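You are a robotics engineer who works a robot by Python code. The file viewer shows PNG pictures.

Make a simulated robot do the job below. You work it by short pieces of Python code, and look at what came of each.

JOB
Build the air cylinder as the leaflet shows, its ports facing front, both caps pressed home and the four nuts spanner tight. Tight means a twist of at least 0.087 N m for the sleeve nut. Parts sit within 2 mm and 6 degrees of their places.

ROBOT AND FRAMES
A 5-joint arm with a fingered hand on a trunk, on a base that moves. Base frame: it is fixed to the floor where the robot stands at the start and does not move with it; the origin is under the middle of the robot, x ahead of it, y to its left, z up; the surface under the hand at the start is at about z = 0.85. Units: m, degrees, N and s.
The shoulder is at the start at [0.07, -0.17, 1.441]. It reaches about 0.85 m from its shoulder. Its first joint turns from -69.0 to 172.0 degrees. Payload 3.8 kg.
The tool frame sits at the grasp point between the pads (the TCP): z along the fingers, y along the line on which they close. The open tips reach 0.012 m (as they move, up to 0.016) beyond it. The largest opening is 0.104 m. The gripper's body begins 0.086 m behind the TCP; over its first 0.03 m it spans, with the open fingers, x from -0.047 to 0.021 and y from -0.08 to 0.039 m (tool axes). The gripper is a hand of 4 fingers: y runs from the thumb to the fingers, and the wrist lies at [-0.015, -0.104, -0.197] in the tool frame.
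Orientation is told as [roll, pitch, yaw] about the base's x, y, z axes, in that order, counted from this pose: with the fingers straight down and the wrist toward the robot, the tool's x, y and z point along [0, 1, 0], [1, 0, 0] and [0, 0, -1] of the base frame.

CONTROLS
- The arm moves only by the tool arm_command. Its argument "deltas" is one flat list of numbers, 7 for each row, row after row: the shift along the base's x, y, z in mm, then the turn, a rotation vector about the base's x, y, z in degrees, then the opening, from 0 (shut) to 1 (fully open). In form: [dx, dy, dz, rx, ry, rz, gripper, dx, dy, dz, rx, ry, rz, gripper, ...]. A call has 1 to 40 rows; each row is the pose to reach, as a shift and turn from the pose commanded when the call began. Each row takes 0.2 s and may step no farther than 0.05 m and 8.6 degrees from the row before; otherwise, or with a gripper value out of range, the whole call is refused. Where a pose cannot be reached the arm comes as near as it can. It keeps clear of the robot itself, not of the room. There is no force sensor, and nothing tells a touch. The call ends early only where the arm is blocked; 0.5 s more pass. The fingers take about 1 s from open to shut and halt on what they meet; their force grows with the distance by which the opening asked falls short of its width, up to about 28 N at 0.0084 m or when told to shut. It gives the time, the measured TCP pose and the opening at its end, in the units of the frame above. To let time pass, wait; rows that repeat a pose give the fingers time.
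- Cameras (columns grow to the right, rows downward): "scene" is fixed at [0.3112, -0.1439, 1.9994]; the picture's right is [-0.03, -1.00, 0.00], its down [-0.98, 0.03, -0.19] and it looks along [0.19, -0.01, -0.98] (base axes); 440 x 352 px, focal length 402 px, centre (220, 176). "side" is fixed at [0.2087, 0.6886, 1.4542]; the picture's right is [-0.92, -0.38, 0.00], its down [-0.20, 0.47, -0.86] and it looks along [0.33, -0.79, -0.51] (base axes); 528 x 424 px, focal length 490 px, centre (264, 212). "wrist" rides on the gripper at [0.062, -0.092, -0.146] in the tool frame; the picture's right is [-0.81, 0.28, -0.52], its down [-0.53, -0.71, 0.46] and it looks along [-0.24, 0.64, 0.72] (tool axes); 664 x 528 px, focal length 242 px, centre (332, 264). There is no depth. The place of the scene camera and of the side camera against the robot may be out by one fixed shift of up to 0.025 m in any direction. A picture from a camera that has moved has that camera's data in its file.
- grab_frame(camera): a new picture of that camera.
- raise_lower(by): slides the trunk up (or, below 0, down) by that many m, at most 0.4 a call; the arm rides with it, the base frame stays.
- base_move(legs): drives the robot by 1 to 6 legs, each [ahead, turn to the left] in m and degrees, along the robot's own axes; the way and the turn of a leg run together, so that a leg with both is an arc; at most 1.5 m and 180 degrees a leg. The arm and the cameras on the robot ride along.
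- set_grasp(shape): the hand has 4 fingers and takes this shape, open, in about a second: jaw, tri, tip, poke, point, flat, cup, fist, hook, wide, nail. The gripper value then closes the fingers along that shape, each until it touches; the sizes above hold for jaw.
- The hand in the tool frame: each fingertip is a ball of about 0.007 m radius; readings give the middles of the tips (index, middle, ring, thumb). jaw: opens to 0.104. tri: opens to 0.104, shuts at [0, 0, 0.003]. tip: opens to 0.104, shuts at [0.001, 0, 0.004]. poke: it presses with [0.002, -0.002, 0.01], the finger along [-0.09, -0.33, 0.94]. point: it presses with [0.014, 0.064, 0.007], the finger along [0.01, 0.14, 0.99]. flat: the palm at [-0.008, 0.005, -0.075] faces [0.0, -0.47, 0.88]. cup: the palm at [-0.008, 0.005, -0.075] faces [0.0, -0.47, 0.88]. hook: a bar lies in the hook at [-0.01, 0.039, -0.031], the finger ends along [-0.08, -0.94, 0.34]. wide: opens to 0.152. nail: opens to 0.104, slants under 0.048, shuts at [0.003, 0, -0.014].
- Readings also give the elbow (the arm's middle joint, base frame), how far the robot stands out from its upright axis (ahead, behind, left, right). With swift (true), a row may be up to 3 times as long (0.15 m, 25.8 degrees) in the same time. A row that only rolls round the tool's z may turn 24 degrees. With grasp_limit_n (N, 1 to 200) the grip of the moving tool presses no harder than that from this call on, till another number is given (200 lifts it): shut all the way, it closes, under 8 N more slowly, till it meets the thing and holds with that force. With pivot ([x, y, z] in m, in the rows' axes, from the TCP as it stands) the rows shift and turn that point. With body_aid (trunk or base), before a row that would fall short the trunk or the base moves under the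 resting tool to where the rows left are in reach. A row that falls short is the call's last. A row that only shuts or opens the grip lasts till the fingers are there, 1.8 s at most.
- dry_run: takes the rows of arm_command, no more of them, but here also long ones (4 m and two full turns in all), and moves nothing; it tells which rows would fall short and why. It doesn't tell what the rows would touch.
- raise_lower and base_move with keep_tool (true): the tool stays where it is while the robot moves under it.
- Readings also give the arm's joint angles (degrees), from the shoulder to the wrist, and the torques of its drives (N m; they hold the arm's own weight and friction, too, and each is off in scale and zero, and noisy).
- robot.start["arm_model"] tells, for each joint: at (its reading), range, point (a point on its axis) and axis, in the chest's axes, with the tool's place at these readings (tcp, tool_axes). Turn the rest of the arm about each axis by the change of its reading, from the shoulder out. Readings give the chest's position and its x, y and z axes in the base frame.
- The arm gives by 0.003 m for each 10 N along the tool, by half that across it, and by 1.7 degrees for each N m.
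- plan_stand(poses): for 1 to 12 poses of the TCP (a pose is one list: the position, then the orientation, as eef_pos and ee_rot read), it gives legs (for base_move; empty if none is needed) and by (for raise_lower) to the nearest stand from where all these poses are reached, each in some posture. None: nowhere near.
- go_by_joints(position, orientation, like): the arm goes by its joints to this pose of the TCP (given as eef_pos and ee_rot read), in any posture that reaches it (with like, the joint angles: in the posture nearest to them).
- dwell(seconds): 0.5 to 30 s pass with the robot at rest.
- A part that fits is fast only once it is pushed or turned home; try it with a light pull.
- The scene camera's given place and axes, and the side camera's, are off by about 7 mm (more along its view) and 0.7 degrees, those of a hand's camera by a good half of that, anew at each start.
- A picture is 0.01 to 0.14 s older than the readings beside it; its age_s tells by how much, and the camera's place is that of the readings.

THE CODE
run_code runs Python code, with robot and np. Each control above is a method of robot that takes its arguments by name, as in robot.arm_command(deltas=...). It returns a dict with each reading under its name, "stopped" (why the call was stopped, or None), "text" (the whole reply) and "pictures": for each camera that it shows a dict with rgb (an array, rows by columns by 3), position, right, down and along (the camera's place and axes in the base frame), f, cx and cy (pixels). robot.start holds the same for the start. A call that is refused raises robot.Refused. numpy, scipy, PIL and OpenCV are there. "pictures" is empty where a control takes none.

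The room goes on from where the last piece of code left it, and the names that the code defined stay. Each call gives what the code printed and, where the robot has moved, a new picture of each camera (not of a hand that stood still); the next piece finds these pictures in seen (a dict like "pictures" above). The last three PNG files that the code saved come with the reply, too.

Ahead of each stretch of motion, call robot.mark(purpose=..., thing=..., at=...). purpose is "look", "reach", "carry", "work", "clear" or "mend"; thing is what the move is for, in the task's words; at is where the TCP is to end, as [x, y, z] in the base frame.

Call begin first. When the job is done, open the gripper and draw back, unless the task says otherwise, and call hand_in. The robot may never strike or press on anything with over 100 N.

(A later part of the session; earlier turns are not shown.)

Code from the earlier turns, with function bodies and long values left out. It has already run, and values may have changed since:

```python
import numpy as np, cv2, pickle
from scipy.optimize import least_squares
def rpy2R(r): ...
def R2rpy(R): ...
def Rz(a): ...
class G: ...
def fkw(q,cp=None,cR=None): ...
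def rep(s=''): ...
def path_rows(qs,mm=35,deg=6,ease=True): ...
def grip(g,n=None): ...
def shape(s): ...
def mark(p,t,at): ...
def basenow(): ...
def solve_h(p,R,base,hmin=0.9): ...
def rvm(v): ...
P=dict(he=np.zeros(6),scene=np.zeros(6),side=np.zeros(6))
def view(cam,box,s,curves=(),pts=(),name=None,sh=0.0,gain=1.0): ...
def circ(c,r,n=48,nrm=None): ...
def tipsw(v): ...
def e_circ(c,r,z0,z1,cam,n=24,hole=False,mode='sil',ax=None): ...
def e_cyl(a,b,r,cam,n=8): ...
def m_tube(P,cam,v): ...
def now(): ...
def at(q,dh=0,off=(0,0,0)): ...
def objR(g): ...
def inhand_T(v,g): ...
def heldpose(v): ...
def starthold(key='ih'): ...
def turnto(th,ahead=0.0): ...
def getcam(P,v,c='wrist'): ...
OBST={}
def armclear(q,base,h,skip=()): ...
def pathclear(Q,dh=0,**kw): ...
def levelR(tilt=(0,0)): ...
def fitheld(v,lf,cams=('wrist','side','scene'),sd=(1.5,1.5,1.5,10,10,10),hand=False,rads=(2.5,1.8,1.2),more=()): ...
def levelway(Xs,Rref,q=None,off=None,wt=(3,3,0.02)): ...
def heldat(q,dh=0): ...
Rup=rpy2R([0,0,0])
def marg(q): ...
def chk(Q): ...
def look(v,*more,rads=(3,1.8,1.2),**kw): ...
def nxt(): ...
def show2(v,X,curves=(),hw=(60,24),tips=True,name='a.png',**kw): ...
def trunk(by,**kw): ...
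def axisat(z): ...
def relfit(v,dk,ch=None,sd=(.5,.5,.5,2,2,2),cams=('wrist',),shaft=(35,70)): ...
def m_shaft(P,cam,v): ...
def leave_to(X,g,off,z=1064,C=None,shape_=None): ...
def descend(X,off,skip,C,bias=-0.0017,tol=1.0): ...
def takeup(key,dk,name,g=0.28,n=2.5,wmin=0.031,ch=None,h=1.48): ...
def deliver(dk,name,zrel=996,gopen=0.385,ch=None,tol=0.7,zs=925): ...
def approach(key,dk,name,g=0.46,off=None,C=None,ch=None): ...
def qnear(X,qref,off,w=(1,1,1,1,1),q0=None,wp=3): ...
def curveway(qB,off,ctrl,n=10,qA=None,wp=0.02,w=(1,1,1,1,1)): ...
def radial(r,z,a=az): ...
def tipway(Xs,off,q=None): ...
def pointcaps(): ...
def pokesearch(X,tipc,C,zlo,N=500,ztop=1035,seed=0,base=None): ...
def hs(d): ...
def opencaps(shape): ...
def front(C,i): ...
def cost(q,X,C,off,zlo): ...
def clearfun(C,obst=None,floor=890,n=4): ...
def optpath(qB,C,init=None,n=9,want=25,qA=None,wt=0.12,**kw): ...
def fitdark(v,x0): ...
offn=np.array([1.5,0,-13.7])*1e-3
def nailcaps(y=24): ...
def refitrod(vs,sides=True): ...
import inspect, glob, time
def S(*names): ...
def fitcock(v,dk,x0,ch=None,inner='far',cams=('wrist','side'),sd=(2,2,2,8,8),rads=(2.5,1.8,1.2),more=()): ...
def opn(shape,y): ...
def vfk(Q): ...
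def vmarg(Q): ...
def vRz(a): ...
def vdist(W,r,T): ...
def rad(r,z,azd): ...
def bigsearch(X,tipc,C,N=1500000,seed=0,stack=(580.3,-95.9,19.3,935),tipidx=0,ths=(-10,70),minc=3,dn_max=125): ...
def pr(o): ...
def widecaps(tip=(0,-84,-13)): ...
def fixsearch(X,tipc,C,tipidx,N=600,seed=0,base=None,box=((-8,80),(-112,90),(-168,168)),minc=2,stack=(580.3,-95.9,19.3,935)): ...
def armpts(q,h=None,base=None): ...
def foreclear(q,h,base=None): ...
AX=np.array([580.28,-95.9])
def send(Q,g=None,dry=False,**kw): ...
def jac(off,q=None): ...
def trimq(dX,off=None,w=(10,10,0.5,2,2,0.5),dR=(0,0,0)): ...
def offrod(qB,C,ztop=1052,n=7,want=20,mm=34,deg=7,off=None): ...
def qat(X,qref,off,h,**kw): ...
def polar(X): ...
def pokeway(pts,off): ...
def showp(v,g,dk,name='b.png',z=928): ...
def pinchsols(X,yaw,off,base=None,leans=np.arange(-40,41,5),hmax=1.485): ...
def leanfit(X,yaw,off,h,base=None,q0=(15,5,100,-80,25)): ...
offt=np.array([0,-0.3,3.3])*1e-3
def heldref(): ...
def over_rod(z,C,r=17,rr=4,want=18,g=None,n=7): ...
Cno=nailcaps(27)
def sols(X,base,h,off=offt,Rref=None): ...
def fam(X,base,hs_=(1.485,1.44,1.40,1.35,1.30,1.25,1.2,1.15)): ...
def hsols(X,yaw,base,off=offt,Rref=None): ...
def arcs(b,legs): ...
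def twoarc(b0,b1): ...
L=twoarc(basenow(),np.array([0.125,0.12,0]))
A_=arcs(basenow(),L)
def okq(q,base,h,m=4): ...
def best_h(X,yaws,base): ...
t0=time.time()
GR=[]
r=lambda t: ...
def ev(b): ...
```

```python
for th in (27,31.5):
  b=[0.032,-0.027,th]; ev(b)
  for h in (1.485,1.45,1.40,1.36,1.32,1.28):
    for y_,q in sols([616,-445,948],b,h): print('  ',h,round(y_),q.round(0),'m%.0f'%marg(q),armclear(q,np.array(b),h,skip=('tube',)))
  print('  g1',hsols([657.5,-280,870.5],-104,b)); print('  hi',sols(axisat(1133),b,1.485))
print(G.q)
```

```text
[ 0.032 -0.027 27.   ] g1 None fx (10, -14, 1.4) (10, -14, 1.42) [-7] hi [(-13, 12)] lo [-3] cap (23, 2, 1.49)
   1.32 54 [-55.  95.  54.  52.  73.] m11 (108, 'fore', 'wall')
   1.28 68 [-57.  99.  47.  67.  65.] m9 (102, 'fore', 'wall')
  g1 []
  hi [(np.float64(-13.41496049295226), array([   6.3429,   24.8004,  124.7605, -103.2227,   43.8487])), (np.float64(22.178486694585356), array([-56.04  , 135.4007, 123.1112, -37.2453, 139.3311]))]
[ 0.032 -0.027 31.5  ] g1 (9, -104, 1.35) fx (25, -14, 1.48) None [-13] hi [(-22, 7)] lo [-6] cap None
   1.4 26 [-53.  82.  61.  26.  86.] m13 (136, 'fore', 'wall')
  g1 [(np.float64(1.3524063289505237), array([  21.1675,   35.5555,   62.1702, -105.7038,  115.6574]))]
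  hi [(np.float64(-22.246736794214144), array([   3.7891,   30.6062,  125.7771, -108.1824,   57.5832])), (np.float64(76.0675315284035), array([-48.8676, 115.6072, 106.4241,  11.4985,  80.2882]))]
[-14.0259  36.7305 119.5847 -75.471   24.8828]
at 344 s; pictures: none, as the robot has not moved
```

```python
bN=np.array([0.0322,-0.0275,31.5]); Xt=np.array([615.96,-444.8,948.6])
for h in (1.42,1.41,1.40,1.39,1.38,1.37,1.36,1.34):
    for y_,q in sols(Xt,bN,h): print('  ',h,round(y_),q.round(0),'m%.0f'%marg(q),armclear(q,bN,h,skip=('tube',)))
qB=sols(Xt,bN,1.39)[0][1]
W=optpath(qB,Cno,want=25,n=10); Q=path_rows(W,mm=40,deg=7.5); pathclear(Q,C=Cno); print(len(Q),chk(Q))
for q in Q[::2]: print(q.round(0),(at(q,0,offn)*1e3).round(0),R2rpy(fkw(q)[1]).round(0),armpts(q)[1].round(0))
```

```text
1.42 10 [-53.  80.  68.  10.  97.] m13 (160, 'fore', 'wall')
   1.41 20 [-52.  81.  64.  19.  90.] m14 (145, 'fore', 'wall')
   1.4 27 [-53.  82.  61.  26.  86.] m13 (135, 'fore', 'wall')
   1.39 33 [-53.  83.  59.  32.  82.] m13 (128, 'fore', 'wall')
   1.38 38 [-54.  84.  57.  37.  79.] m12 (122, 'fore', 'wall')
   1.37 42 [-54.  86.  55.  42.  77.] m12 (117, 'fore', 'wall')
hand (22.7, 5, 9) low 1025.0 arm (100, 'wrist', 'cage')
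11 True
[-17.  41. 120. -73.  27.] [ 584. -106. 1066.] [-24.  -2.  26.] [ 286. -324. 1224.]
[-30.  60. 116. -54.  37.] [ 608. -166. 1068.] [-31.  -4.  37.] [ 318. -392. 1318.]
[-40.  73. 103. -30.  50.] [ 637. -223. 1046.] [-27.  -2.  44.] [ 352. -405. 1386.]
[-47.  80.  87.  -6.  62.] [ 654. -280. 1033.] [-19.  -2.  45.] [ 372. -402. 1418.]
[-51.  83.  70.  17.  74.] [ 656. -344. 1041.] [-7. -1. 42.] [ 380. -399. 1430.]
[-53.  83.  59.  32.  82.] [ 649. -389. 1057.] [-0. -0. 38.] [ 381. -399. 1433.]
at 344 s; pictures: scene, wrist, side
```

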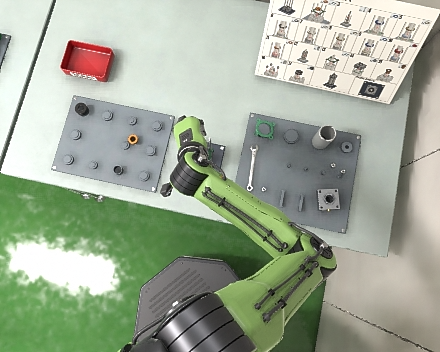

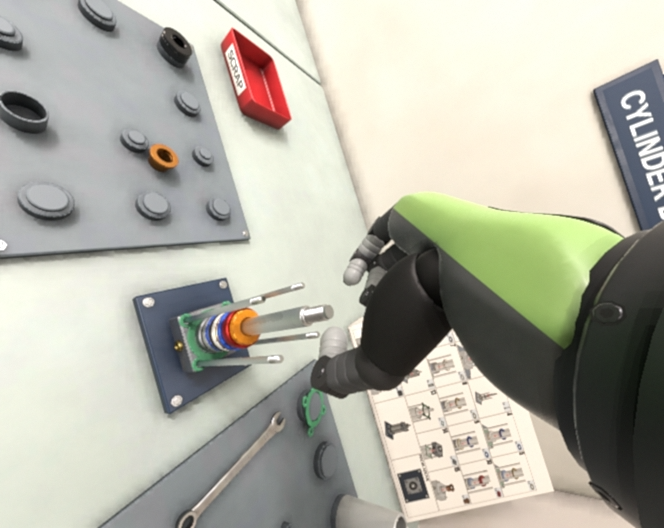

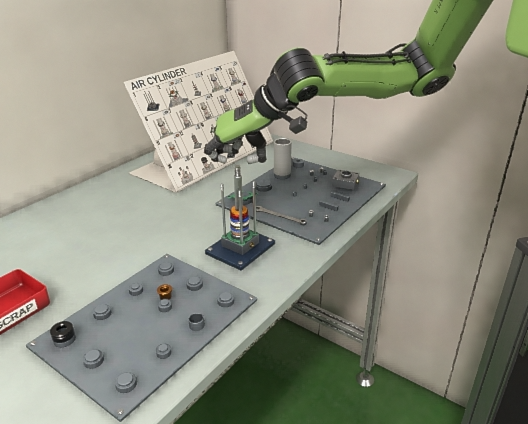

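```python
for th in (29,31.5,34,37):
    b=np.array([0.0322,-0.0275,th]); print('th',th)
    print('  hi',[(round(y_),q.round(0),round(marg(q))) for y_,q in sols(axisat(1135),b,1.483) if q[1]>60])
    print('  tube',fam(Xt,b,(1.48,1.44,1.40,1.36)))
    print('  g1',fam([657.5,-280,870.5],b,(1.45,1.40,1.35,1.30,1.26,1.22,1.18)))
    print('  fx76',[(round(h,3),q.round(0)) for h,q in hsols(axisat(1056),76,b)],'g1-76',[(round(h,3),q.round(0)) for h,q in hsols([657.5,-280,870.5],76,b)])
```

```text
th 29
  hi [(34, array([-51., 124., 122., -28., 120.]), 15)]
  tube 1.48:  | 1.44:  | 1.40: y17/m13/a149 | 1.36: 
  g1 1.45: y-37/m44/a25 | 1.40: y-50/m42/a34 | 1.35: y-66/m24/a19 | 1.30: y-84/m7/a16 | 1.26: y43/m14/a111 | 1.22: y69/m14/a111 | 1.18: y87/m12/a111
  fx76 [(np.float64(1.381), array([-46., 120., 108.,  13.,  84.]))] g1-76 [(np.float64(1.205), array([-53., 109.,  69.,  48.,  71.]))]
th 31.5
  hi [(80, array([-49., 117., 105.,  15.,  78.]), 17)]
  tube 1.48:  | 1.44:  | 1.40: y27/m13/a135 | 1.36: 
  g1 1.45: y-42/m45/a28 | 1.40: y-62/m35/a22 | 1.35:  | 1.30: y6/m6/a77 | 1.26: y56/m13/a111 | 1.22: y78/m11/a111 | 1.18: y98/m9/a111
  fx76 [(np.float64(1.408), array([-49., 116., 107.,  11.,  80.]))] g1-76 [(np.float64(1.225), array([-54., 106.,  68.,  48.,  69.]))]
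th 34
  hi [(105, array([-53., 120.,  95.,  36.,  61.]), 13)]
  tube 1.48:  | 1.44:  | 1.40: y33/m13/a127 | 1.36: 
  g1 1.45: y-51/m46/a33 | 1.40: y-128/m21/a45 | 1.35:  | 1.30: y37/m13/a111 | 1.26: y66/m12/a111 | 1.22: y87/m9/a111 | 1.18: y109/m4/a111
  fx76 [(np.float64(1.431), array([-51., 111., 105.,  11.,  78.]))] g1-76 [(np.float64(1.242), array([-55., 102.,  66.,  48.,  67.]))]
th 37
  hi []
  tube 1.48:  | 1.44: y17/m15/a149 | 1.40: y39/m13/a121 | 1.36: y54/m10/a108
  g1 1.45: y-89/m33/a19 | 1.40:  | 1.35:  | 1.30:  | 1.26: y76/m10/a111 | 1.22: y97/m6/a111 | 1.18: 
  fx76 [(np.float64(1.455), array([-53., 106., 103.,  10.,  74.]))] g1-76 [(np.float64(1.26), array([-56.,  98.,  64.,  49.,  66.]))]
at 344 s; pictures: none, as the robot has not moved
```

```python
mark('reach','tube',Xt*1e-3+[0,0,0.003]); send(Q); turnto(31.5); shape('tri'); print(basenow())
def m_right(P,cam,v): return m_tube(P,cam,v)
v=look(nxt(),m_tube); rep(); print(at(G.q,0,offt)*1e3)
tb=P['tube']; show2(v,[tb[0],tb[1],920],[(circ(np.array([tb[0],tb[1],z])*1e-3,r_*1e-3),(0,255,255)) for z,r_ in ((tb[4],tb[2]),(tb[4],tb[3]),(868.5,tb[2]))],hw=(70,30),tips=False)
```

```text
[ 0.0329 -0.0279 31.5514]
n 260 med|r| 0.13
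s166 [ 0.06 -0.05 -0.57  0.09  0.07  0.05] +- [0.14 0.12 0.21 0.03 0.04 0.02]
corr mm [-2.63 -1.71  0.56] deg [ 0.1  -0.22  0.12]
 t349.3 p [ 0.6149 -0.4463  1.0432] rpy [-0.2 -0.3 32.8] w0.0939 h1.4800 base [ 0.0284 -0.0216 31.8   ] | meas-model mm [-2.4 -1.7  1.1] deg [ 0.  -0.4  0.1]
[ 614.4687 -446.4642 1039.3151]
at 349 s; pictures: scene, wrist, side, a.png
```

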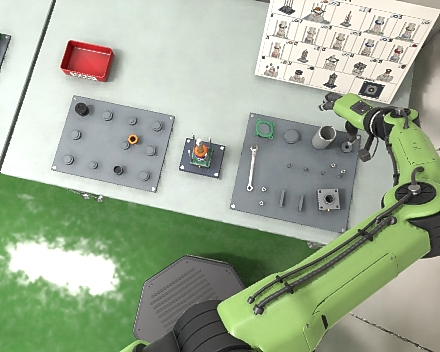

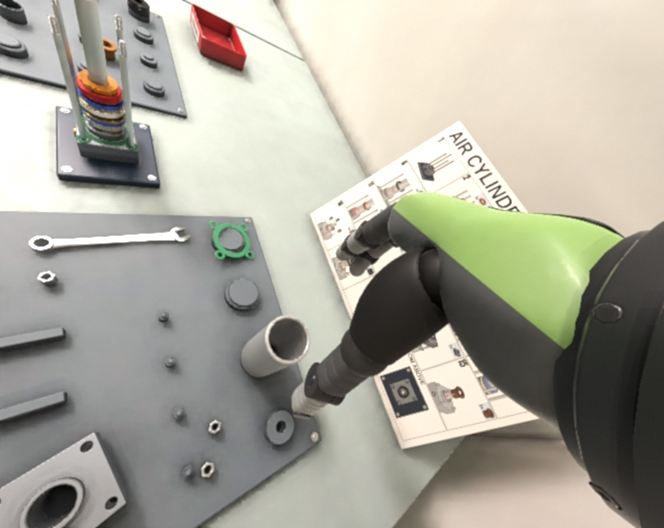

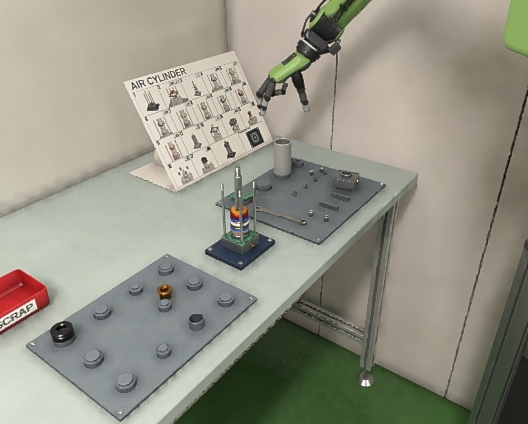

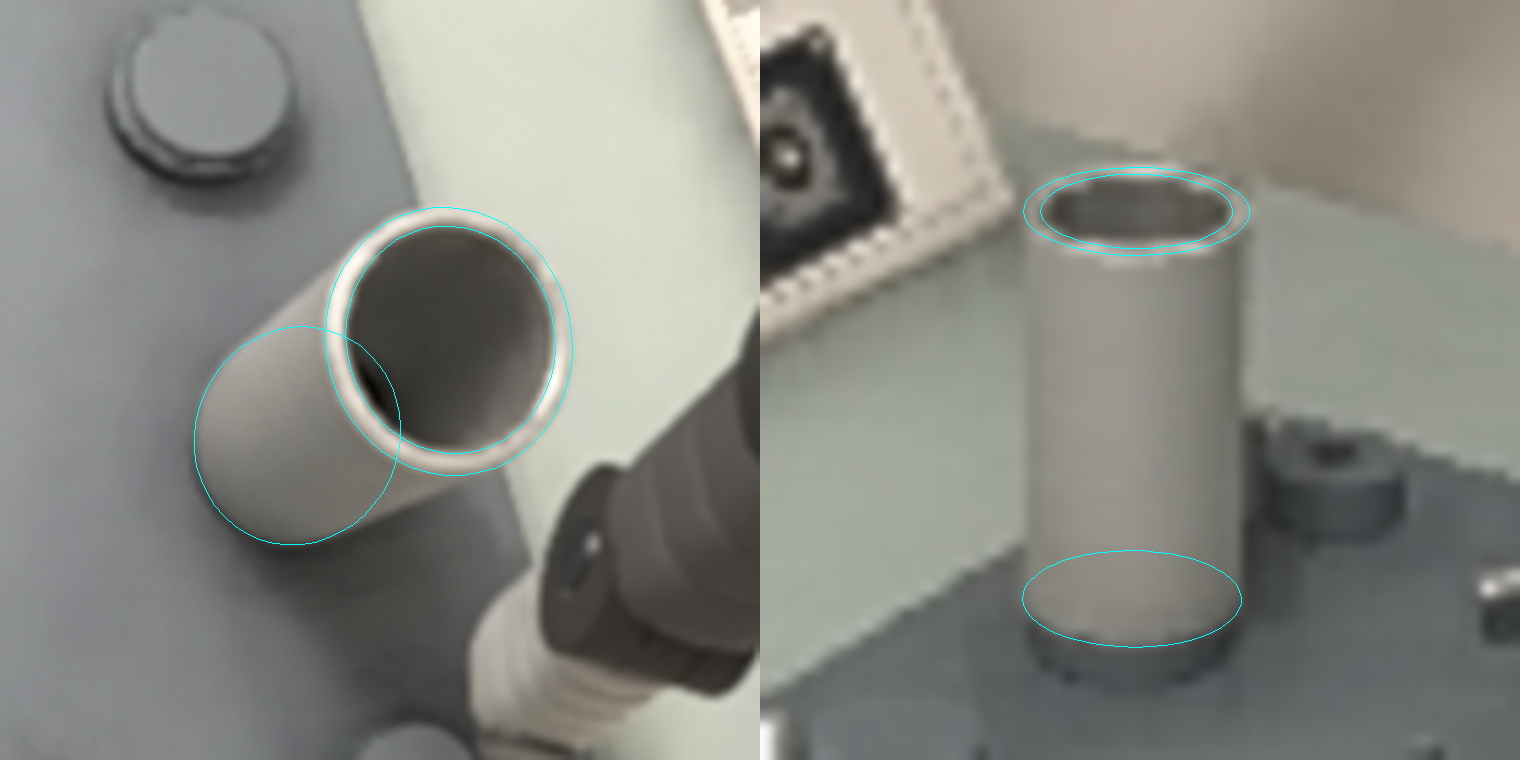

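```python
c=getcam(P,v,'wrist'); view(c,(50,40,150,170),8,name='c.png',sh=0.5)
cur=at(G.q,0,offt)*1e3; W=levelway([np.r_[Xt[:2],cur[2]-z] for z in (5,10)],rpy2R([0,0,R2rpy(now()[1])[2]]),off=offt); print(W[-1],heldat(W[-1]))
send(W,0.58); v=look(nxt(),m_tube); print(at(G.q,0,offt)*1e3,R2rpy(now()[1]))
cur=at(G.q,0,offt)*1e3
if np.linalg.norm(cur[:2]-Xt[:2])<2:
    trunk((949-cur[2])*1e-3-0.0015); v=look(nxt(),m_tube); print(at(G.q,0,offt)*1e3,tipsw(v)*1e3)
    show2(v,[tb[0],tb[1],945],[(circ(np.array([tb[0],tb[1],z])*1e-3,r_*1e-3),(0,255,255)) for z,r_ in ((tb[4],tb[2]),(tb[4],tb[3]),(869,tb[2]))],hw=(80,30))
```

```text
[-52.9447  82.5303  61.568   25.1903  86.8631] [ 614.246  -444.0433 1039.7979   22.092    26.2793]
n 223 med|r| 0.14
s167 [-0.81 -0.03  0.21  0.04  0.09 -0.01] +- [0.15 0.14 0.21 0.04 0.04 0.02]
corr mm [-2.72 -2.49  1.91] deg [ 0.2  -0.26  0.14]
[ 615.857  -445.612  1030.6586] [ 0.0674 -0.0724 26.2963]
n 139 med|r| 0.13
s168 [ 0.29 -0.62 -1.45  0.24  0.01  0.1 ] +- [0.15 0.11 0.16 0.03 0.05 0.03]
corr mm [-1.11 -1.82  0.99] deg [ 0.27 -0.4   0.31]
[ 617.312  -444.8622  946.5854] [[ 646.6534 -420.5392  945.348 ]
 [ 655.6547 -436.167   946.5306]
 [ 621.9089 -470.8035 1005.9247]
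 [ 583.4706 -462.1518  946.5293]]
at 352 s; pictures: scene, wrist, side, c.png, a.png
```

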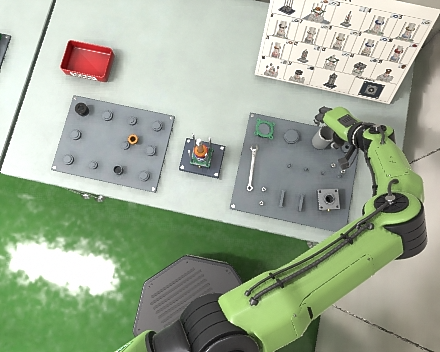

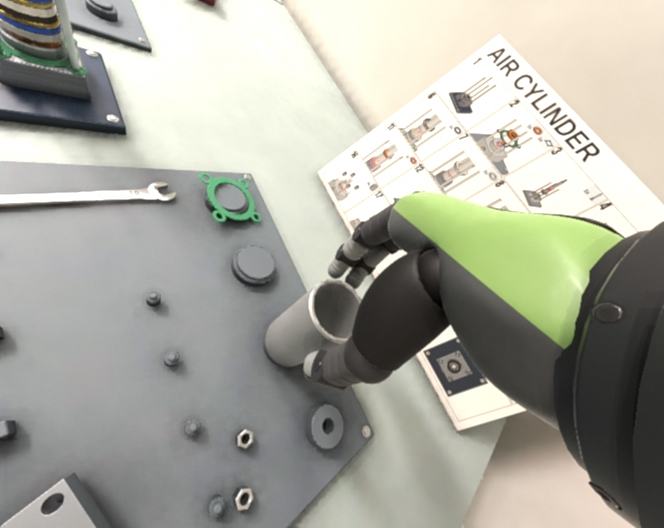

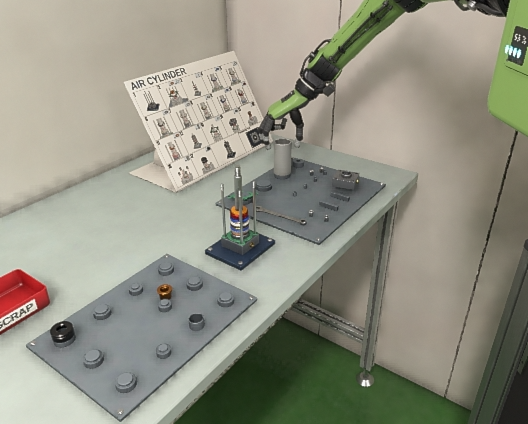

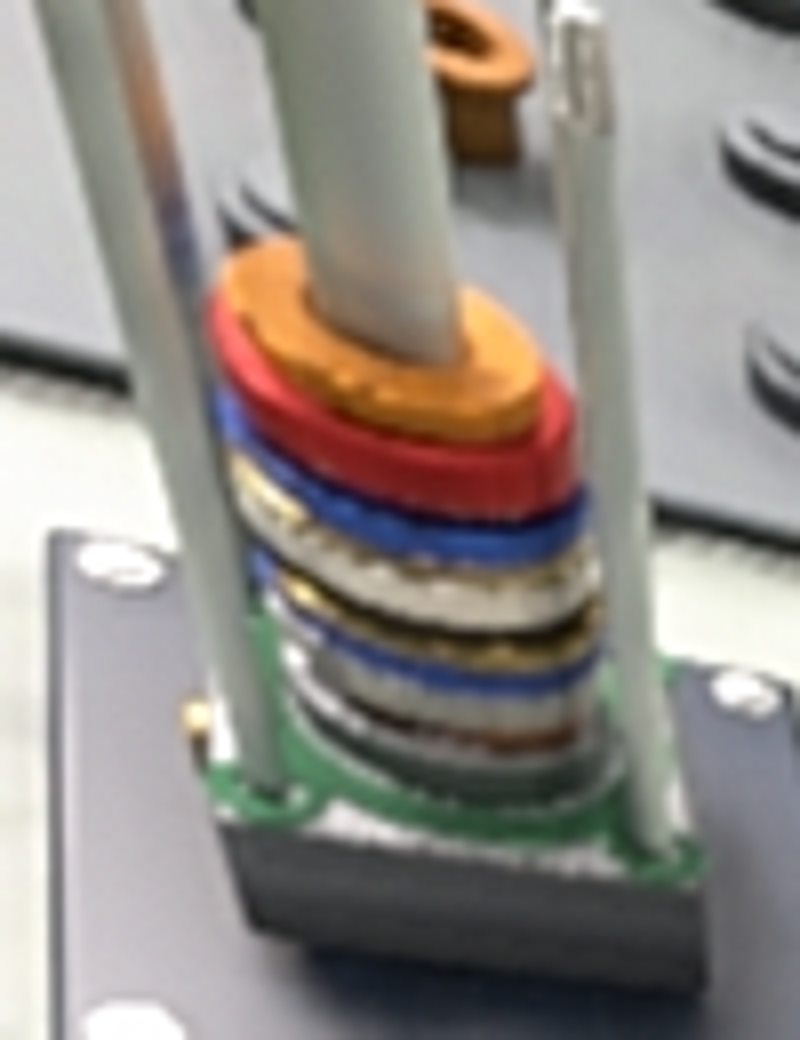

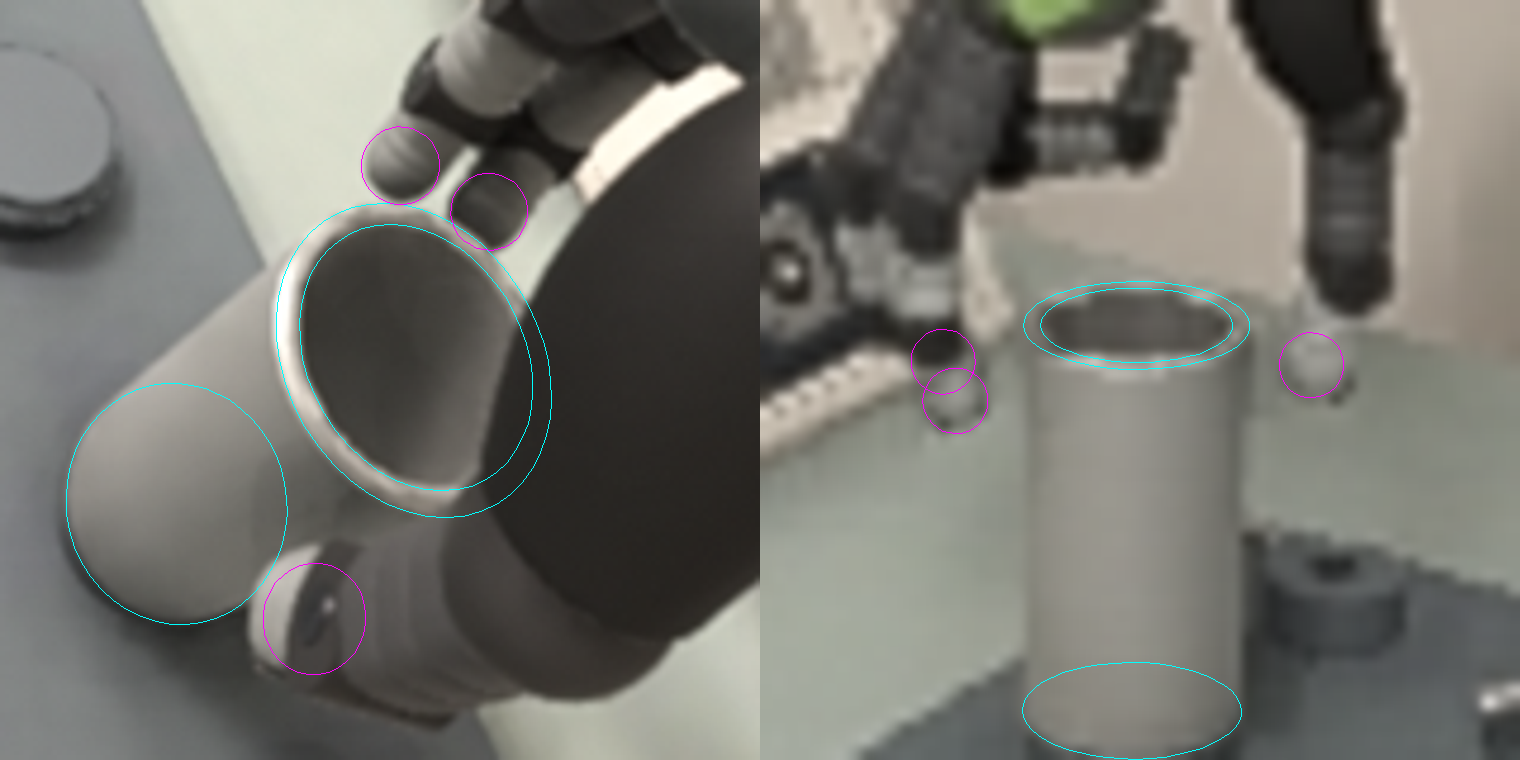

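```python
trunk(0.0045); grip(0.30,15); v=look(nxt()); print(G.tips*1e3,G.w,at(G.q,0,offt)*1e3)
P['d_tube']=np.array([23.42,19.86,88.3])
def l_tube(P,cam,v):
    Ro,Ri,L=P['d_tube']; return [(e_cyl([0,0,-L+4],[0,0,-4],Ro,cam,14),None),(e_circ((0,0),Ri,0,0,cam,24,True,'top'),'lum'),(e_circ((0,0),Ro,-L,0,cam,32),None)]
G.ho,G.hR=inhand_T(v,np.r_[tb[0],tb[1],tb[4],0,0,0]); starthold(); fitheld(v,l_tube,cams=('wrist','side'),sd=(1,1,.7,2,2,1))
def tcurves(g,col=(0,255,255)):
    o=np.array(g[:3]); Rr=objR(g); Ro,Ri,L=P['d_tube']; return [((c@Rr.T+o)*1e-3,col) for c in (circ([0,0,0],Ro),circ([0,0,0],Ri),circ([0,0,-L],Ro))]
if 0.038<G.w<0.05:
    mark('carry','tube',[0.58,-0.096,0.975]); trunk(1.483-G.hc); v=look(nxt()); print(G.tips*1e3,G.w); fitheld(v,l_tube,cams=('wrist','side'),sd=(1,1,1,2,2,1)); G.vup=v
    hp=heldpose(v); show2(v,hp-[0,0,35,0,0,0],tcurves(hp),hw=(90,36),tips=False)
```

```text
n 119 med|r| 0.09
s169 [-0.6   0.23  0.69  0.02  0.09  0.01] +- [0.2  0.18 0.16 0.04 0.06 0.03]
corr mm [-2.65 -2.49  1.95] deg [ 0.14 -0.24  0.18]
[[ 10.5  25.9   3.2]
 [ -9.1  28.    3.6]
 [-25.5  -7.7 -61.8]
 [  0.  -27.1   3. ]] 0.0395 [ 615.4491 -445.1425  952.0372]
n 105 med|r| 0.26
ih [-0.08  1.35 -1.79  0.36 -0.54  0.  ] +- [0.15 0.19 0.24 0.16 0.2  1.  ] pose [ 617.  -444.5  957.1   -0.    -0.6    0.1]
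n 201 med|r| 0.12
s170 [-1.12 -0.13 -0.06  0.01  0.08  0.03] +- [0.17 0.23 0.2  0.04 0.04 0.02]
corr mm [-3.12 -1.81  1.29] deg [ 0.06 -0.25  0.15]
[[ 10.5  25.9   3.2]
 [ -9.1  28.    3.6]
 [-24.7  -5.8 -65.3]
 [  0.  -27.1   3. ]] 0.0395
n 132 med|r| 0.26
ih [ 0.02  0.44 -2.55 -0.19 -0.1   0.01] +- [0.17 0.18 0.21 0.16 0.16 1.  ] pose [ 615.9 -444.2 1038.9   -0.    -0.1   -0.2]
at 355 s; pictures: scene, wrist, side, a.png
```

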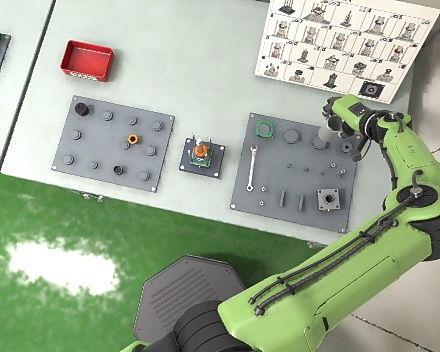

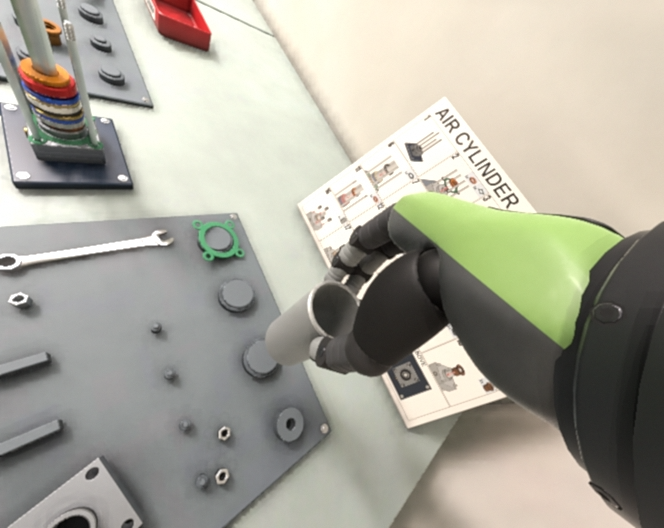

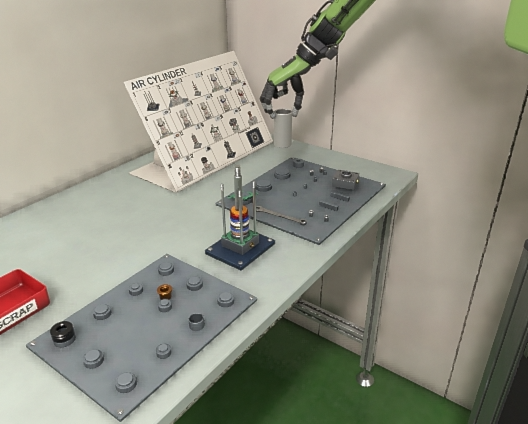

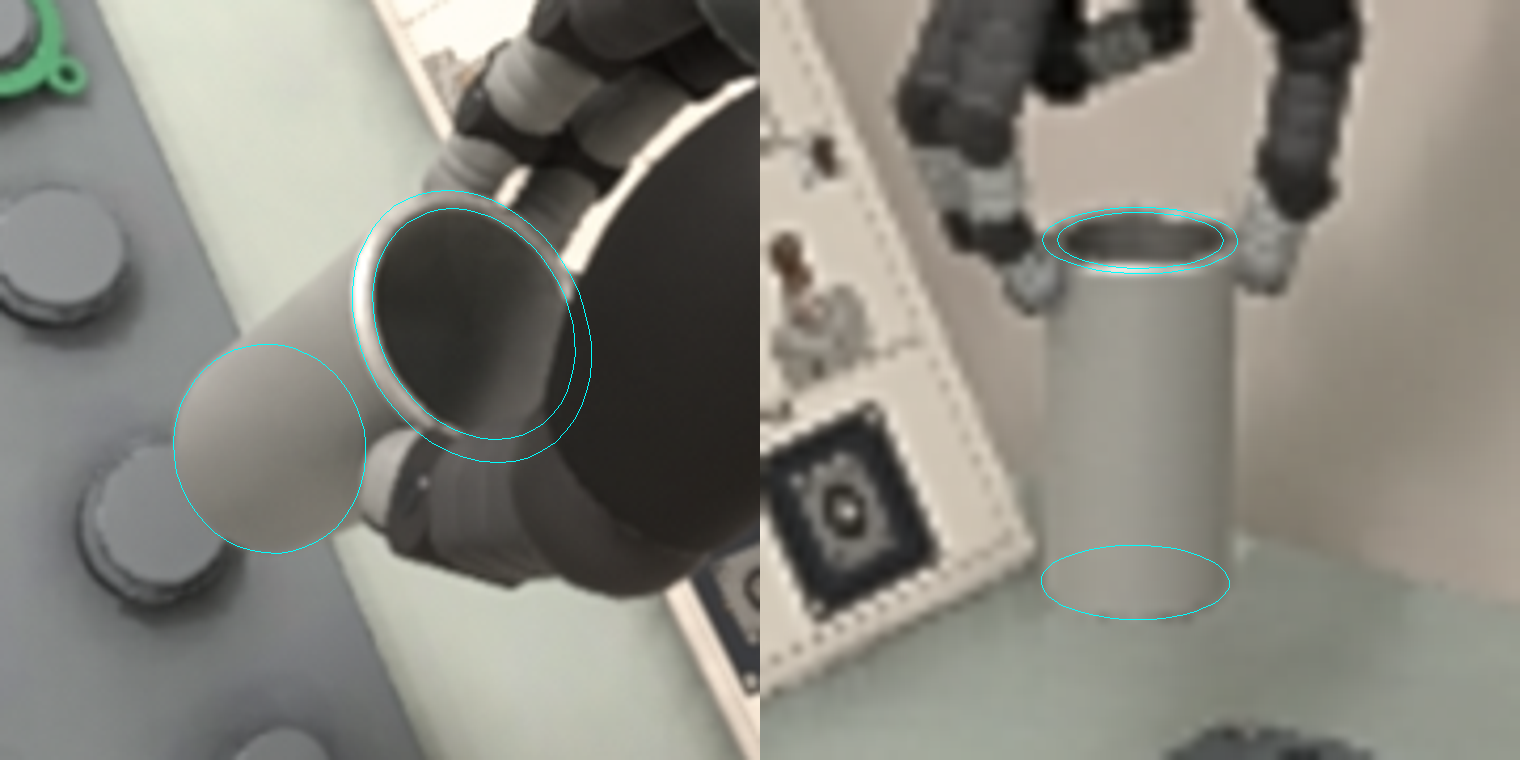

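```python
Ctu=opn('tri',29.5)+[(G.ho*1e3+[0,0,15],G.ho*1e3+[0,0,88.3-16],23.5)]
def l_path(pts,q0=None):
    W=[]; q=G.q if q0 is None else q0; R=levelR()
    for X in pts:
        q=levelway([X],R,q=q)[0]; W.append(q); Rn=G.dR@fkw(q)[1]; n=Rn@G.hR[:,2]; a=np.cross(n,[0,0,1]); R=rvm(np.degrees(a))@Rn
    return W
A=at(G.q,0,G.ho)*1e3; B=axisat(1142); ctrl=[A,A+[10,60,70],B+[25,-120,8],B]
def bez(c,t):
    while len(c)>1: c=[(1-t)*x+t*y for x,y in zip(c[:-1],c[1:])]
    return c[0]
W=l_path([bez(ctrl,t) for t in np.linspace(0,1,13)[1:]])
for q in W: print(q.round(0),heldat(q).round(1),'m%.0f'%marg(q),armclear(q,basenow(),G.hc,skip=('tube',)))
```

```text
[-54.  86.  60.  34.  80.] [ 617.7 -427.  1055.8    0.    38.3] m12 (142, 'fore', 'wall')
[-55.  89.  60.  41.  74.] [ 618.4 -405.9 1071.4    0.    50.1] m11 (152, 'fore', 'wall')
[-56.  93.  60.  47.  68.] [ 618.  -381.3 1085.7    0.    62. ] m10 (170, 'fore', 'wall')
[-58.  97.  62.  53.  62.] [ 616.5 -353.9 1098.5    0.    73.9] m8 (195, 'fore', 'wall')
[-60. 102.  63.  57.  56.] [ 614.2 -324.1 1109.9    0.    86.3] m6 (228, 'fore', 'wall')
[-62. 108.  65.  61.  49.] [ 611.  -292.5 1119.7    0.    99.1] m4 (259, 'upper', 'wall')
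[-64. 115.  66.  65.  42.] [ 607.1 -259.6 1127.9    0.   113.8] m2 (246, 'wrist', 'cage')
[-65. 121.  69.  66.  37.] [ 603.2 -226.  1133.8    0.4  124.1] m1 (228, 'wrist', 'cage')
[-63. 123.  74.  62.  39.] [ 597.9 -192.2 1138.7    0.3  125.1] m3 (216, 'wrist', 'cage')
[-57. 121.  84.  49.  52.] [ 591.9 -159.1 1142.     0.   111.3] m9 (207, 'wrist', 'cage')
[-52. 118.  94.  34.  65.] [ 586.  -126.7 1143.     0.    96.6] m14 (199, 'wrist', 'cage')
[-49. 117. 106.  13.  81.] [ 579.9  -95.8 1142.     0.    77.4] m17 (192, 'wrist', 'cage')
at 355 s; pictures: none, as the robot has not moved
```

```python
qE=W[-1].copy(); OBST.pop('tube',None)
Ctu=opn('tri',29.5)+[(G.ho*1e3+[20*np.cos(a),20*np.sin(a),10],G.ho*1e3+[20*np.cos(a),20*np.sin(a),88.3-3.5],3.6) for a in np.arange(0,6.28,0.5236)]
W2=optpath(qE,Ctu,want=22,n=8); Q=path_rows(W2,mm=32,deg=6); hc_,ac_=pathclear(Q,C=Ctu); cf=clearfun(Ctu)
for q in Q: print(q.round(0),heldat(q).round(1),'m%.0f c%.1f'%(marg(q),cf(q).min()))
print(chk(Q))
```

```text
hand (13.5, 5, 23) low 952.8 arm (146, 'fore', 'wall')
[-53.  83.  62.  26.  87.] [ 617.3 -432.2 1041.6    1.    27.8] m13 c62.8
[-53.  85.  64.  28.  87.] [ 619.9 -406.7 1047.9    3.4   31. ] m13 c68.4
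[-52.  87.  67.  30.  88.] [ 622.  -376.9 1056.2    5.9   34.8] m14 c76.2
[-52.  88.  69.  32.  88.] [ 623.3 -347.5 1065.8    8.4   38.5] m14 c85.4
[-51.  90.  72.  33.  88.] [ 623.6 -318.3 1076.3   10.5   42.2] m15 c95.8
[-51.  92.  74.  34.  89.] [ 623.2 -289.5 1087.9   12.4   45.9] m15 c107.3
[-50.  94.  77.  35.  89.] [ 621.9 -261.1 1100.2   13.9   49.6] m16 c96.9
[-49.  97.  80.  36.  89.] [ 619.7 -233.  1113.3   14.9   53.5] m17 c71.4
[-48.  99.  83.  36.  89.] [ 617.1 -205.2 1126.9   15.4   57.4] m18 c54.3
[-47. 102.  86.  35.  88.] [ 612.2 -177.7 1140.6   15.5   61.7] m19 c41.3
[-46. 106.  90.  34.  88.] [ 607.1 -149.9 1153.6   14.3   66.2] m20 c29.5
[-46. 110.  95.  30.  86.] [ 597.6 -122.1 1161.3   11.5   71.2] m20 c30.9
[-46. 114. 100.  23.  84.] [ 589.5 -101.5 1161.1    7.    75.1] m20 c27.4
[-48. 116. 104.  17.  82.] [ 582.2  -95.  1149.7    2.3   77.1] m18 c17.1
[-49. 117. 106.  13.  81.] [ 579.9  -95.8 1142.     0.    77.4] m17 c13.2
True
at 355 s; pictures: scene, wrist, side
```

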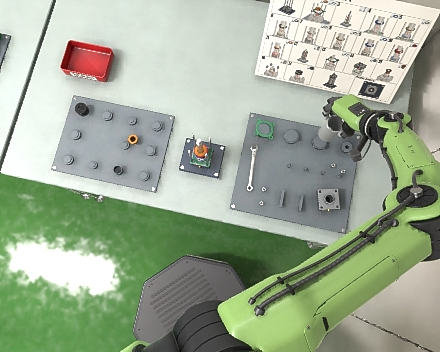

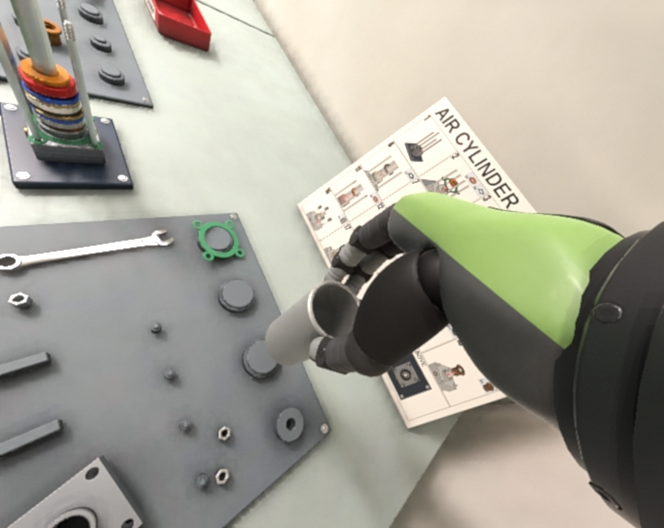

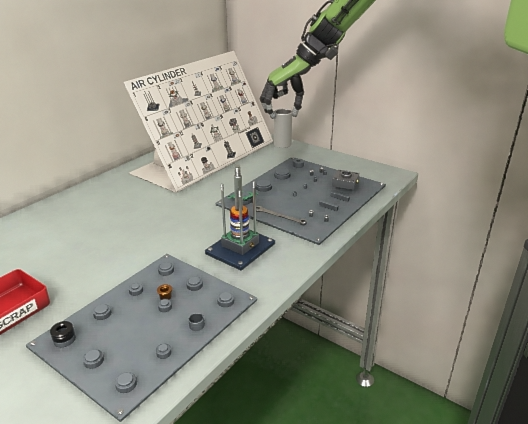

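```python
send(Q); v=look(nxt(),m_shaft); rep(); print(G.tips*1e3)
fitheld(v,l_tube,cams=('wrist','side'),sd=(1,1,1,2,2,1)); hp=heldpose(v)
def tubebot(hp): return np.array(hp[:3])+objR(hp)@[0,0,-P['d_tube'][2]]
print('top',hp[:3]-axisat(hp[2]),'bottom',tubebot(hp),tubebot(hp)-axisat(tubebot(hp)[2]))
show2(v,hp-[0,0,65,0,0,0],tcurves(hp),hw=(110,50),tips=False)
```

```text
n 266 med|r| 0.13
s171 [-0.42 -0.37  0.03 -0.02 -0.06 -0.03] +- [0.25 0.21 0.28 0.04 0.05 0.03]
corr mm [-1.78 -1.83  1.64] deg [ 0.46 -0.2   0.29]
 t359.1 p [ 0.582  -0.0967  1.1398] rpy [ 0.3 -0.2 77.6] w0.0399 h1.4830 base [ 0.0284 -0.0216 31.8   ] | meas-model mm [-1.1 -2.3  1.6] deg [ 0.4 -0.1  0.4]
[[ 10.5  25.9   3.2]
 [ -8.7  27.4   3.7]
 [-25.   -3.6 -65.4]
 [  0.9 -26.9   2.8]]
n 126 med|r| 0.23
ih [ 0.52  0.53 -2.5  -0.18 -0.53  0.01] +- [0.14 0.16 0.15 0.15 0.14 1.  ] pose [ 580.9  -95.6 1142.3   51.2    0.3   -0.4]
top [1.0272 0.1569 0.0005] bottom [ 581.4678  -95.1571 1054.0049] [1.4188 0.6725 0.0003]
at 359 s; pictures: scene, wrist, side, a.png
```

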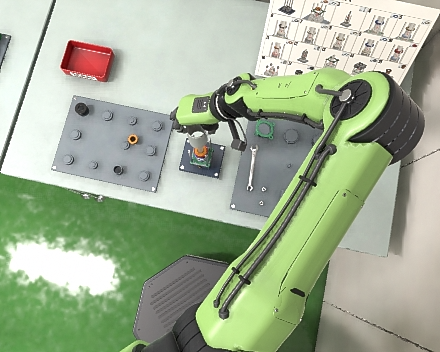

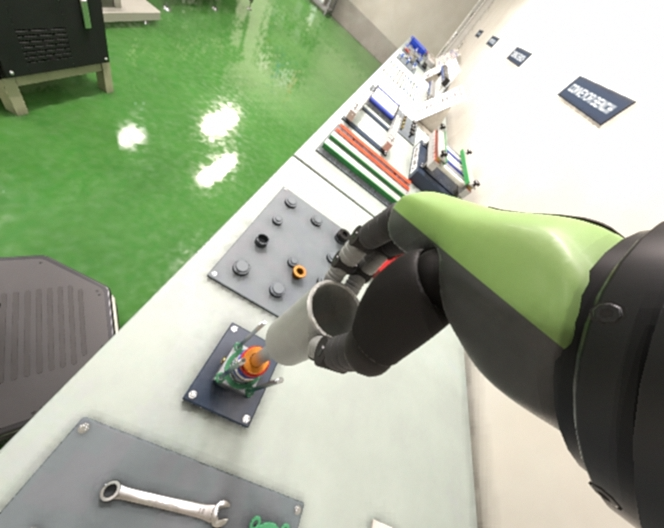

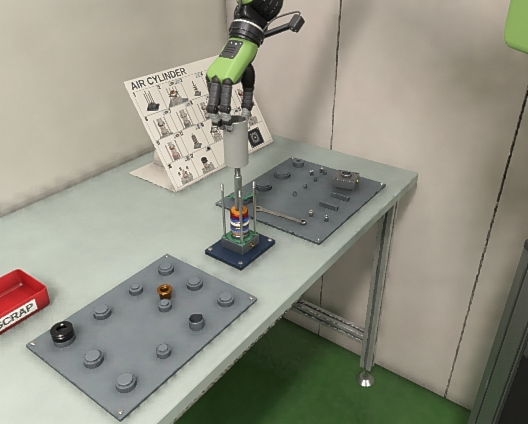

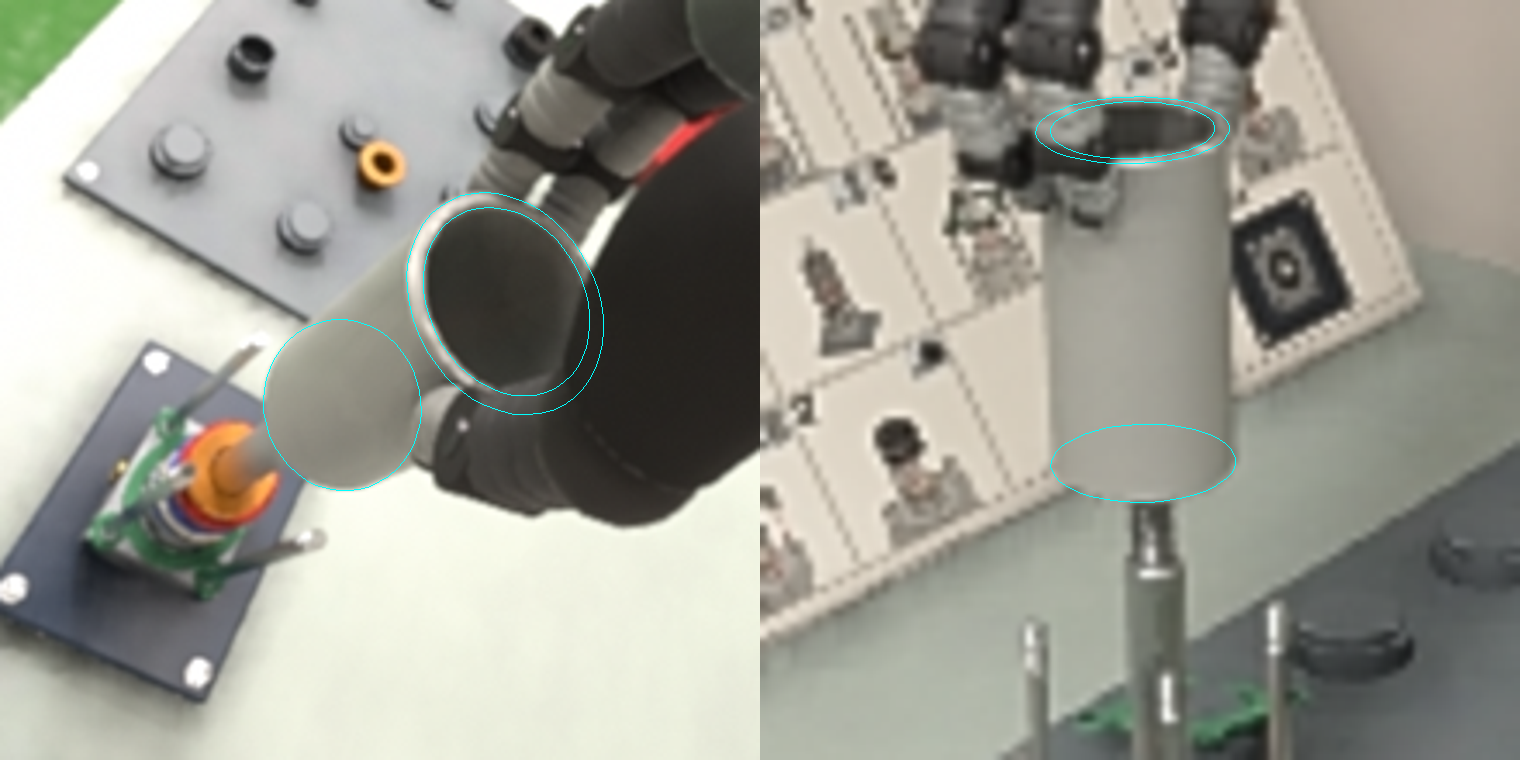

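```python
trunk((947.5-tubebot(hp)[2])*1e-3-0.001); v=look(nxt()); print(G.tips*1e3)
def tubefit(v,sd=(.4,.4,.4,.7,.7,.1),more=()):
    fitheld(v,l_tube,cams=('wrist','side'),sd=sd,more=more); hp=heldpose(v); b=tubebot(hp); print('top',(hp[:3]-np.r_[AX,0]).round(2),'bottom',(b-np.r_[AX,0]).round(2)); return hp
hp=tubefit(v); print(G.lag)
def showt(v,hp,name='a.png'):
    b=tubebot(hp); show2(v,b,tcurves(hp)+[(circ(np.r_[AX,z]*1e-3,0.0193),(255,255,0)) for z in (943,907,897)],hw=(45,28),tips=False,name=name,sh=0.4)
showt(v,hp)
```

```text
n 220 med|r| 0.12
s172 [ 0.35 -0.03 -0.63  0.1  -0.09  0.04] +- [0.16 0.12 0.23 0.04 0.05 0.02]
corr mm [-1.43 -1.07  1.68] deg [ 0.26 -0.24  0.2 ]
[[ 10.5  25.9   3.2]
 [ -8.6  28.5   3.6]
 [-25.   -3.6 -65.4]
 [  0.  -26.4   1.2]]
n 126 med|r| 0.22
ih [-0.01  0.77 -2.68  0.67 -0.38  0.01] +- [0.12 0.14 0.16 0.14 0.14 0.1 ] pose [ 581.8  -94.6 1035.    51.1   -0.7   -0.1]
top [   1.53    1.26 1035.01] bottom [  1.66   0.19 946.72]
[-0.1  0.1  0.1 -0.1 -0.1]
at 361 s; pictures: scene, wrist, side, a.png
```

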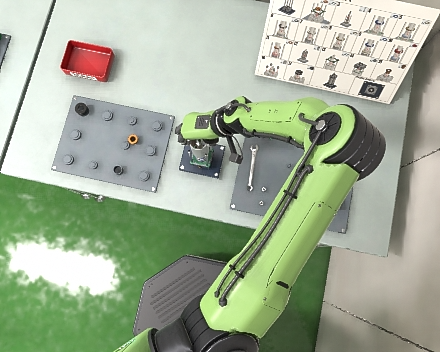

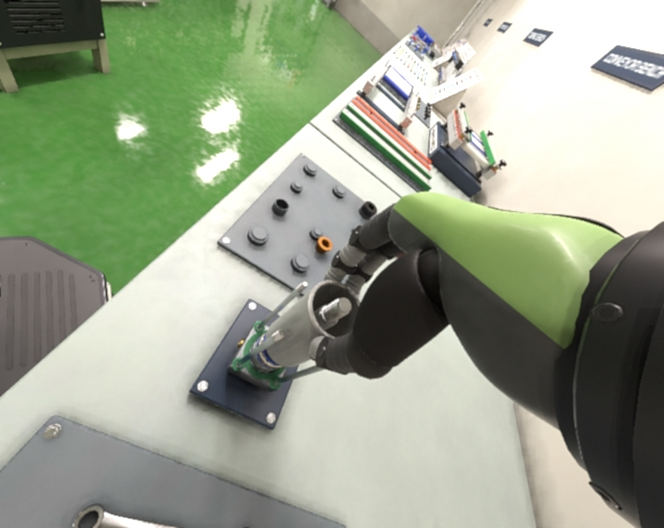

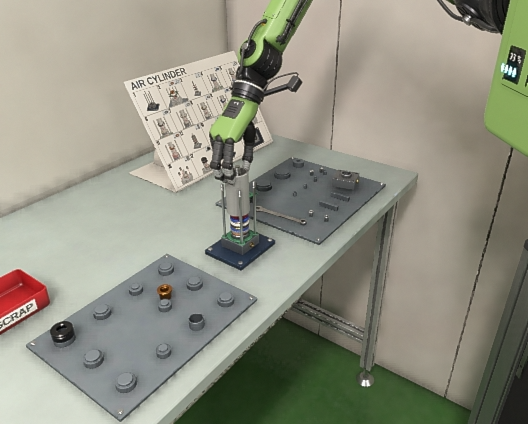

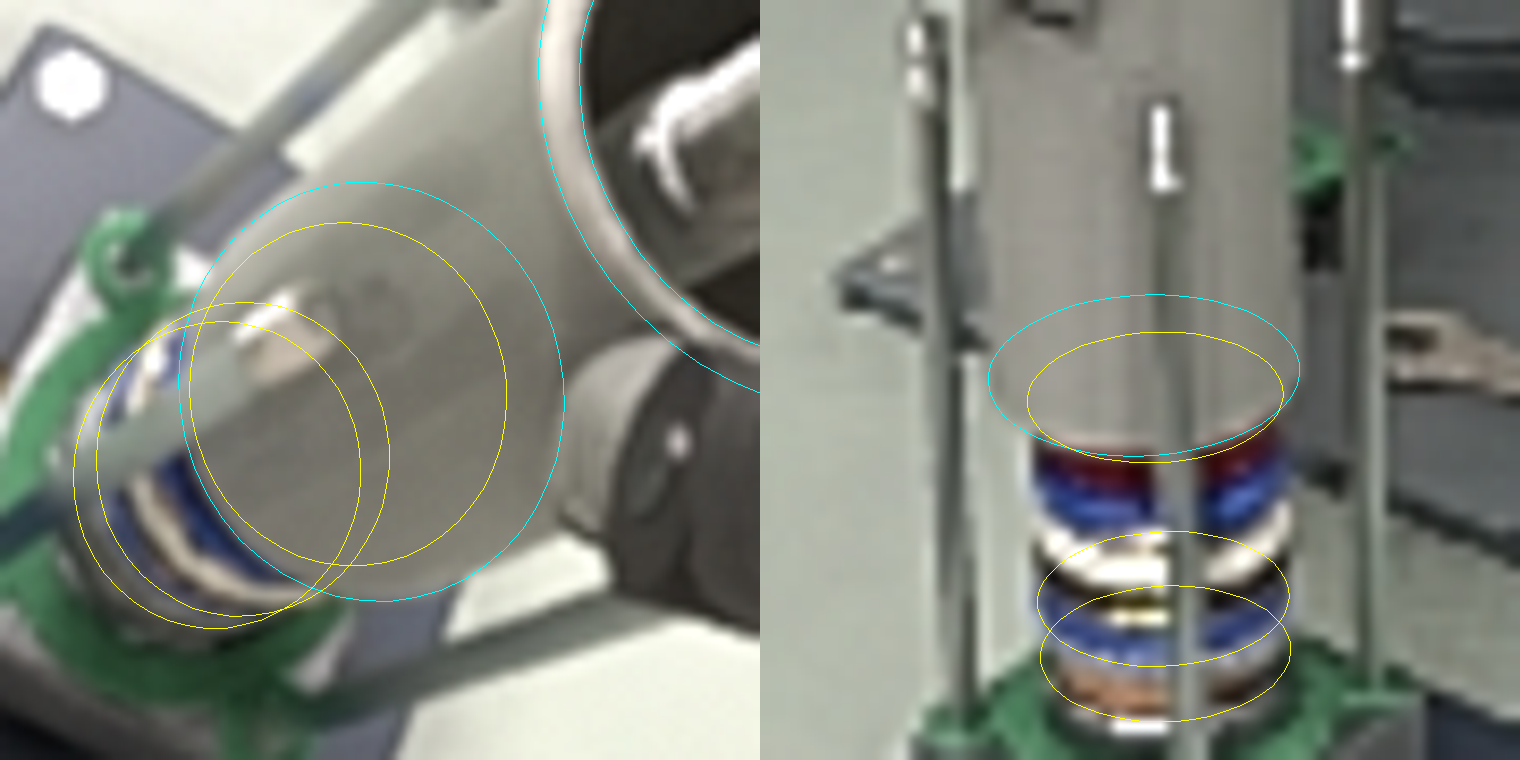

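```python
hp=tubefit(G.v,more=[('s171','wrist'),('s171','side'),('s170','wrist'),('s170','side')])
hp=heldpose(G.v); b=tubebot(hp); offb=G.ho+G.hR@np.array([0,0,-0.0883])
print(jac(offb).round(2)); e=np.r_[AX,0]-b; print(e)
q=trimq([e[0],e[1],0],off=offb,w=(10,10,0.5,3,3,0.5),dR=(-hp[4],-hp[5],0))
```

```text
n 393 med|r| 0.30
ih [ 0.09  0.57 -2.56  0.19 -0.34  0.01] +- [0.08 0.09 0.1  0.1  0.09 0.1 ] pose [ 581.7  -94.8 1034.9   51.1   -0.2   -0.2]
top [   1.39    1.09 1034.89] bottom [  1.62   0.75 946.59]
[[ 6.4   2.06 -8.87 -4.7  -1.43]
 [ 3.94  1.06  4.33  1.74  0.53]
 [ 6.36  2.02 -0.3   0.52  0.16]
 [ 0.52 -0.56  0.34  0.34  0.13]
 [-0.85 -0.34  0.73  0.73  0.58]
 [ 0.    0.75  0.59  0.59 -0.8 ]]
[  -1.6227   -0.7502 -946.5896]
trim dq [-0.22 -0.    0.03  0.    0.  ] gives [-1.62 -0.74 -1.39 -0.1   0.2   0.02]
at 361 s; pictures: none, as the robot has not moved
```

```python
send([q]); v=look(nxt()); hp=tubefit(v,sd=(.1,.1,.1,.1,.1,.1)); b=tubebot(hp)
if np.linalg.norm(b[:2]-AX)<0.6:
    trunk(-0.009); v=look(nxt()); print(G.tips*1e3); hp=tubefit(v,sd=(.5,.5,2,.7,.7,.1))
showt(v,hp)
```

```text
n 212 med|r| 0.14
s173 [-0.5  -0.49 -0.08  0.06 -0.04  0.03] +- [0.16 0.13 0.23 0.04 0.06 0.02]
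corr mm [-1.4  -2.08  1.13] deg [ 0.45 -0.37  0.18]
n 122 med|r| 0.24
ih [-0.01  0.54 -2.63  0.31 -0.45  0.01] +- [0.07 0.07 0.08 0.08 0.08 0.1 ] pose [ 580.5  -96.4 1033.    51.1   -0.3   -0.2]
top [   0.21   -0.51 1033.02] bottom [  0.46  -0.95 944.72]
at 361 s; pictures: scene, wrist, side, a.png
```

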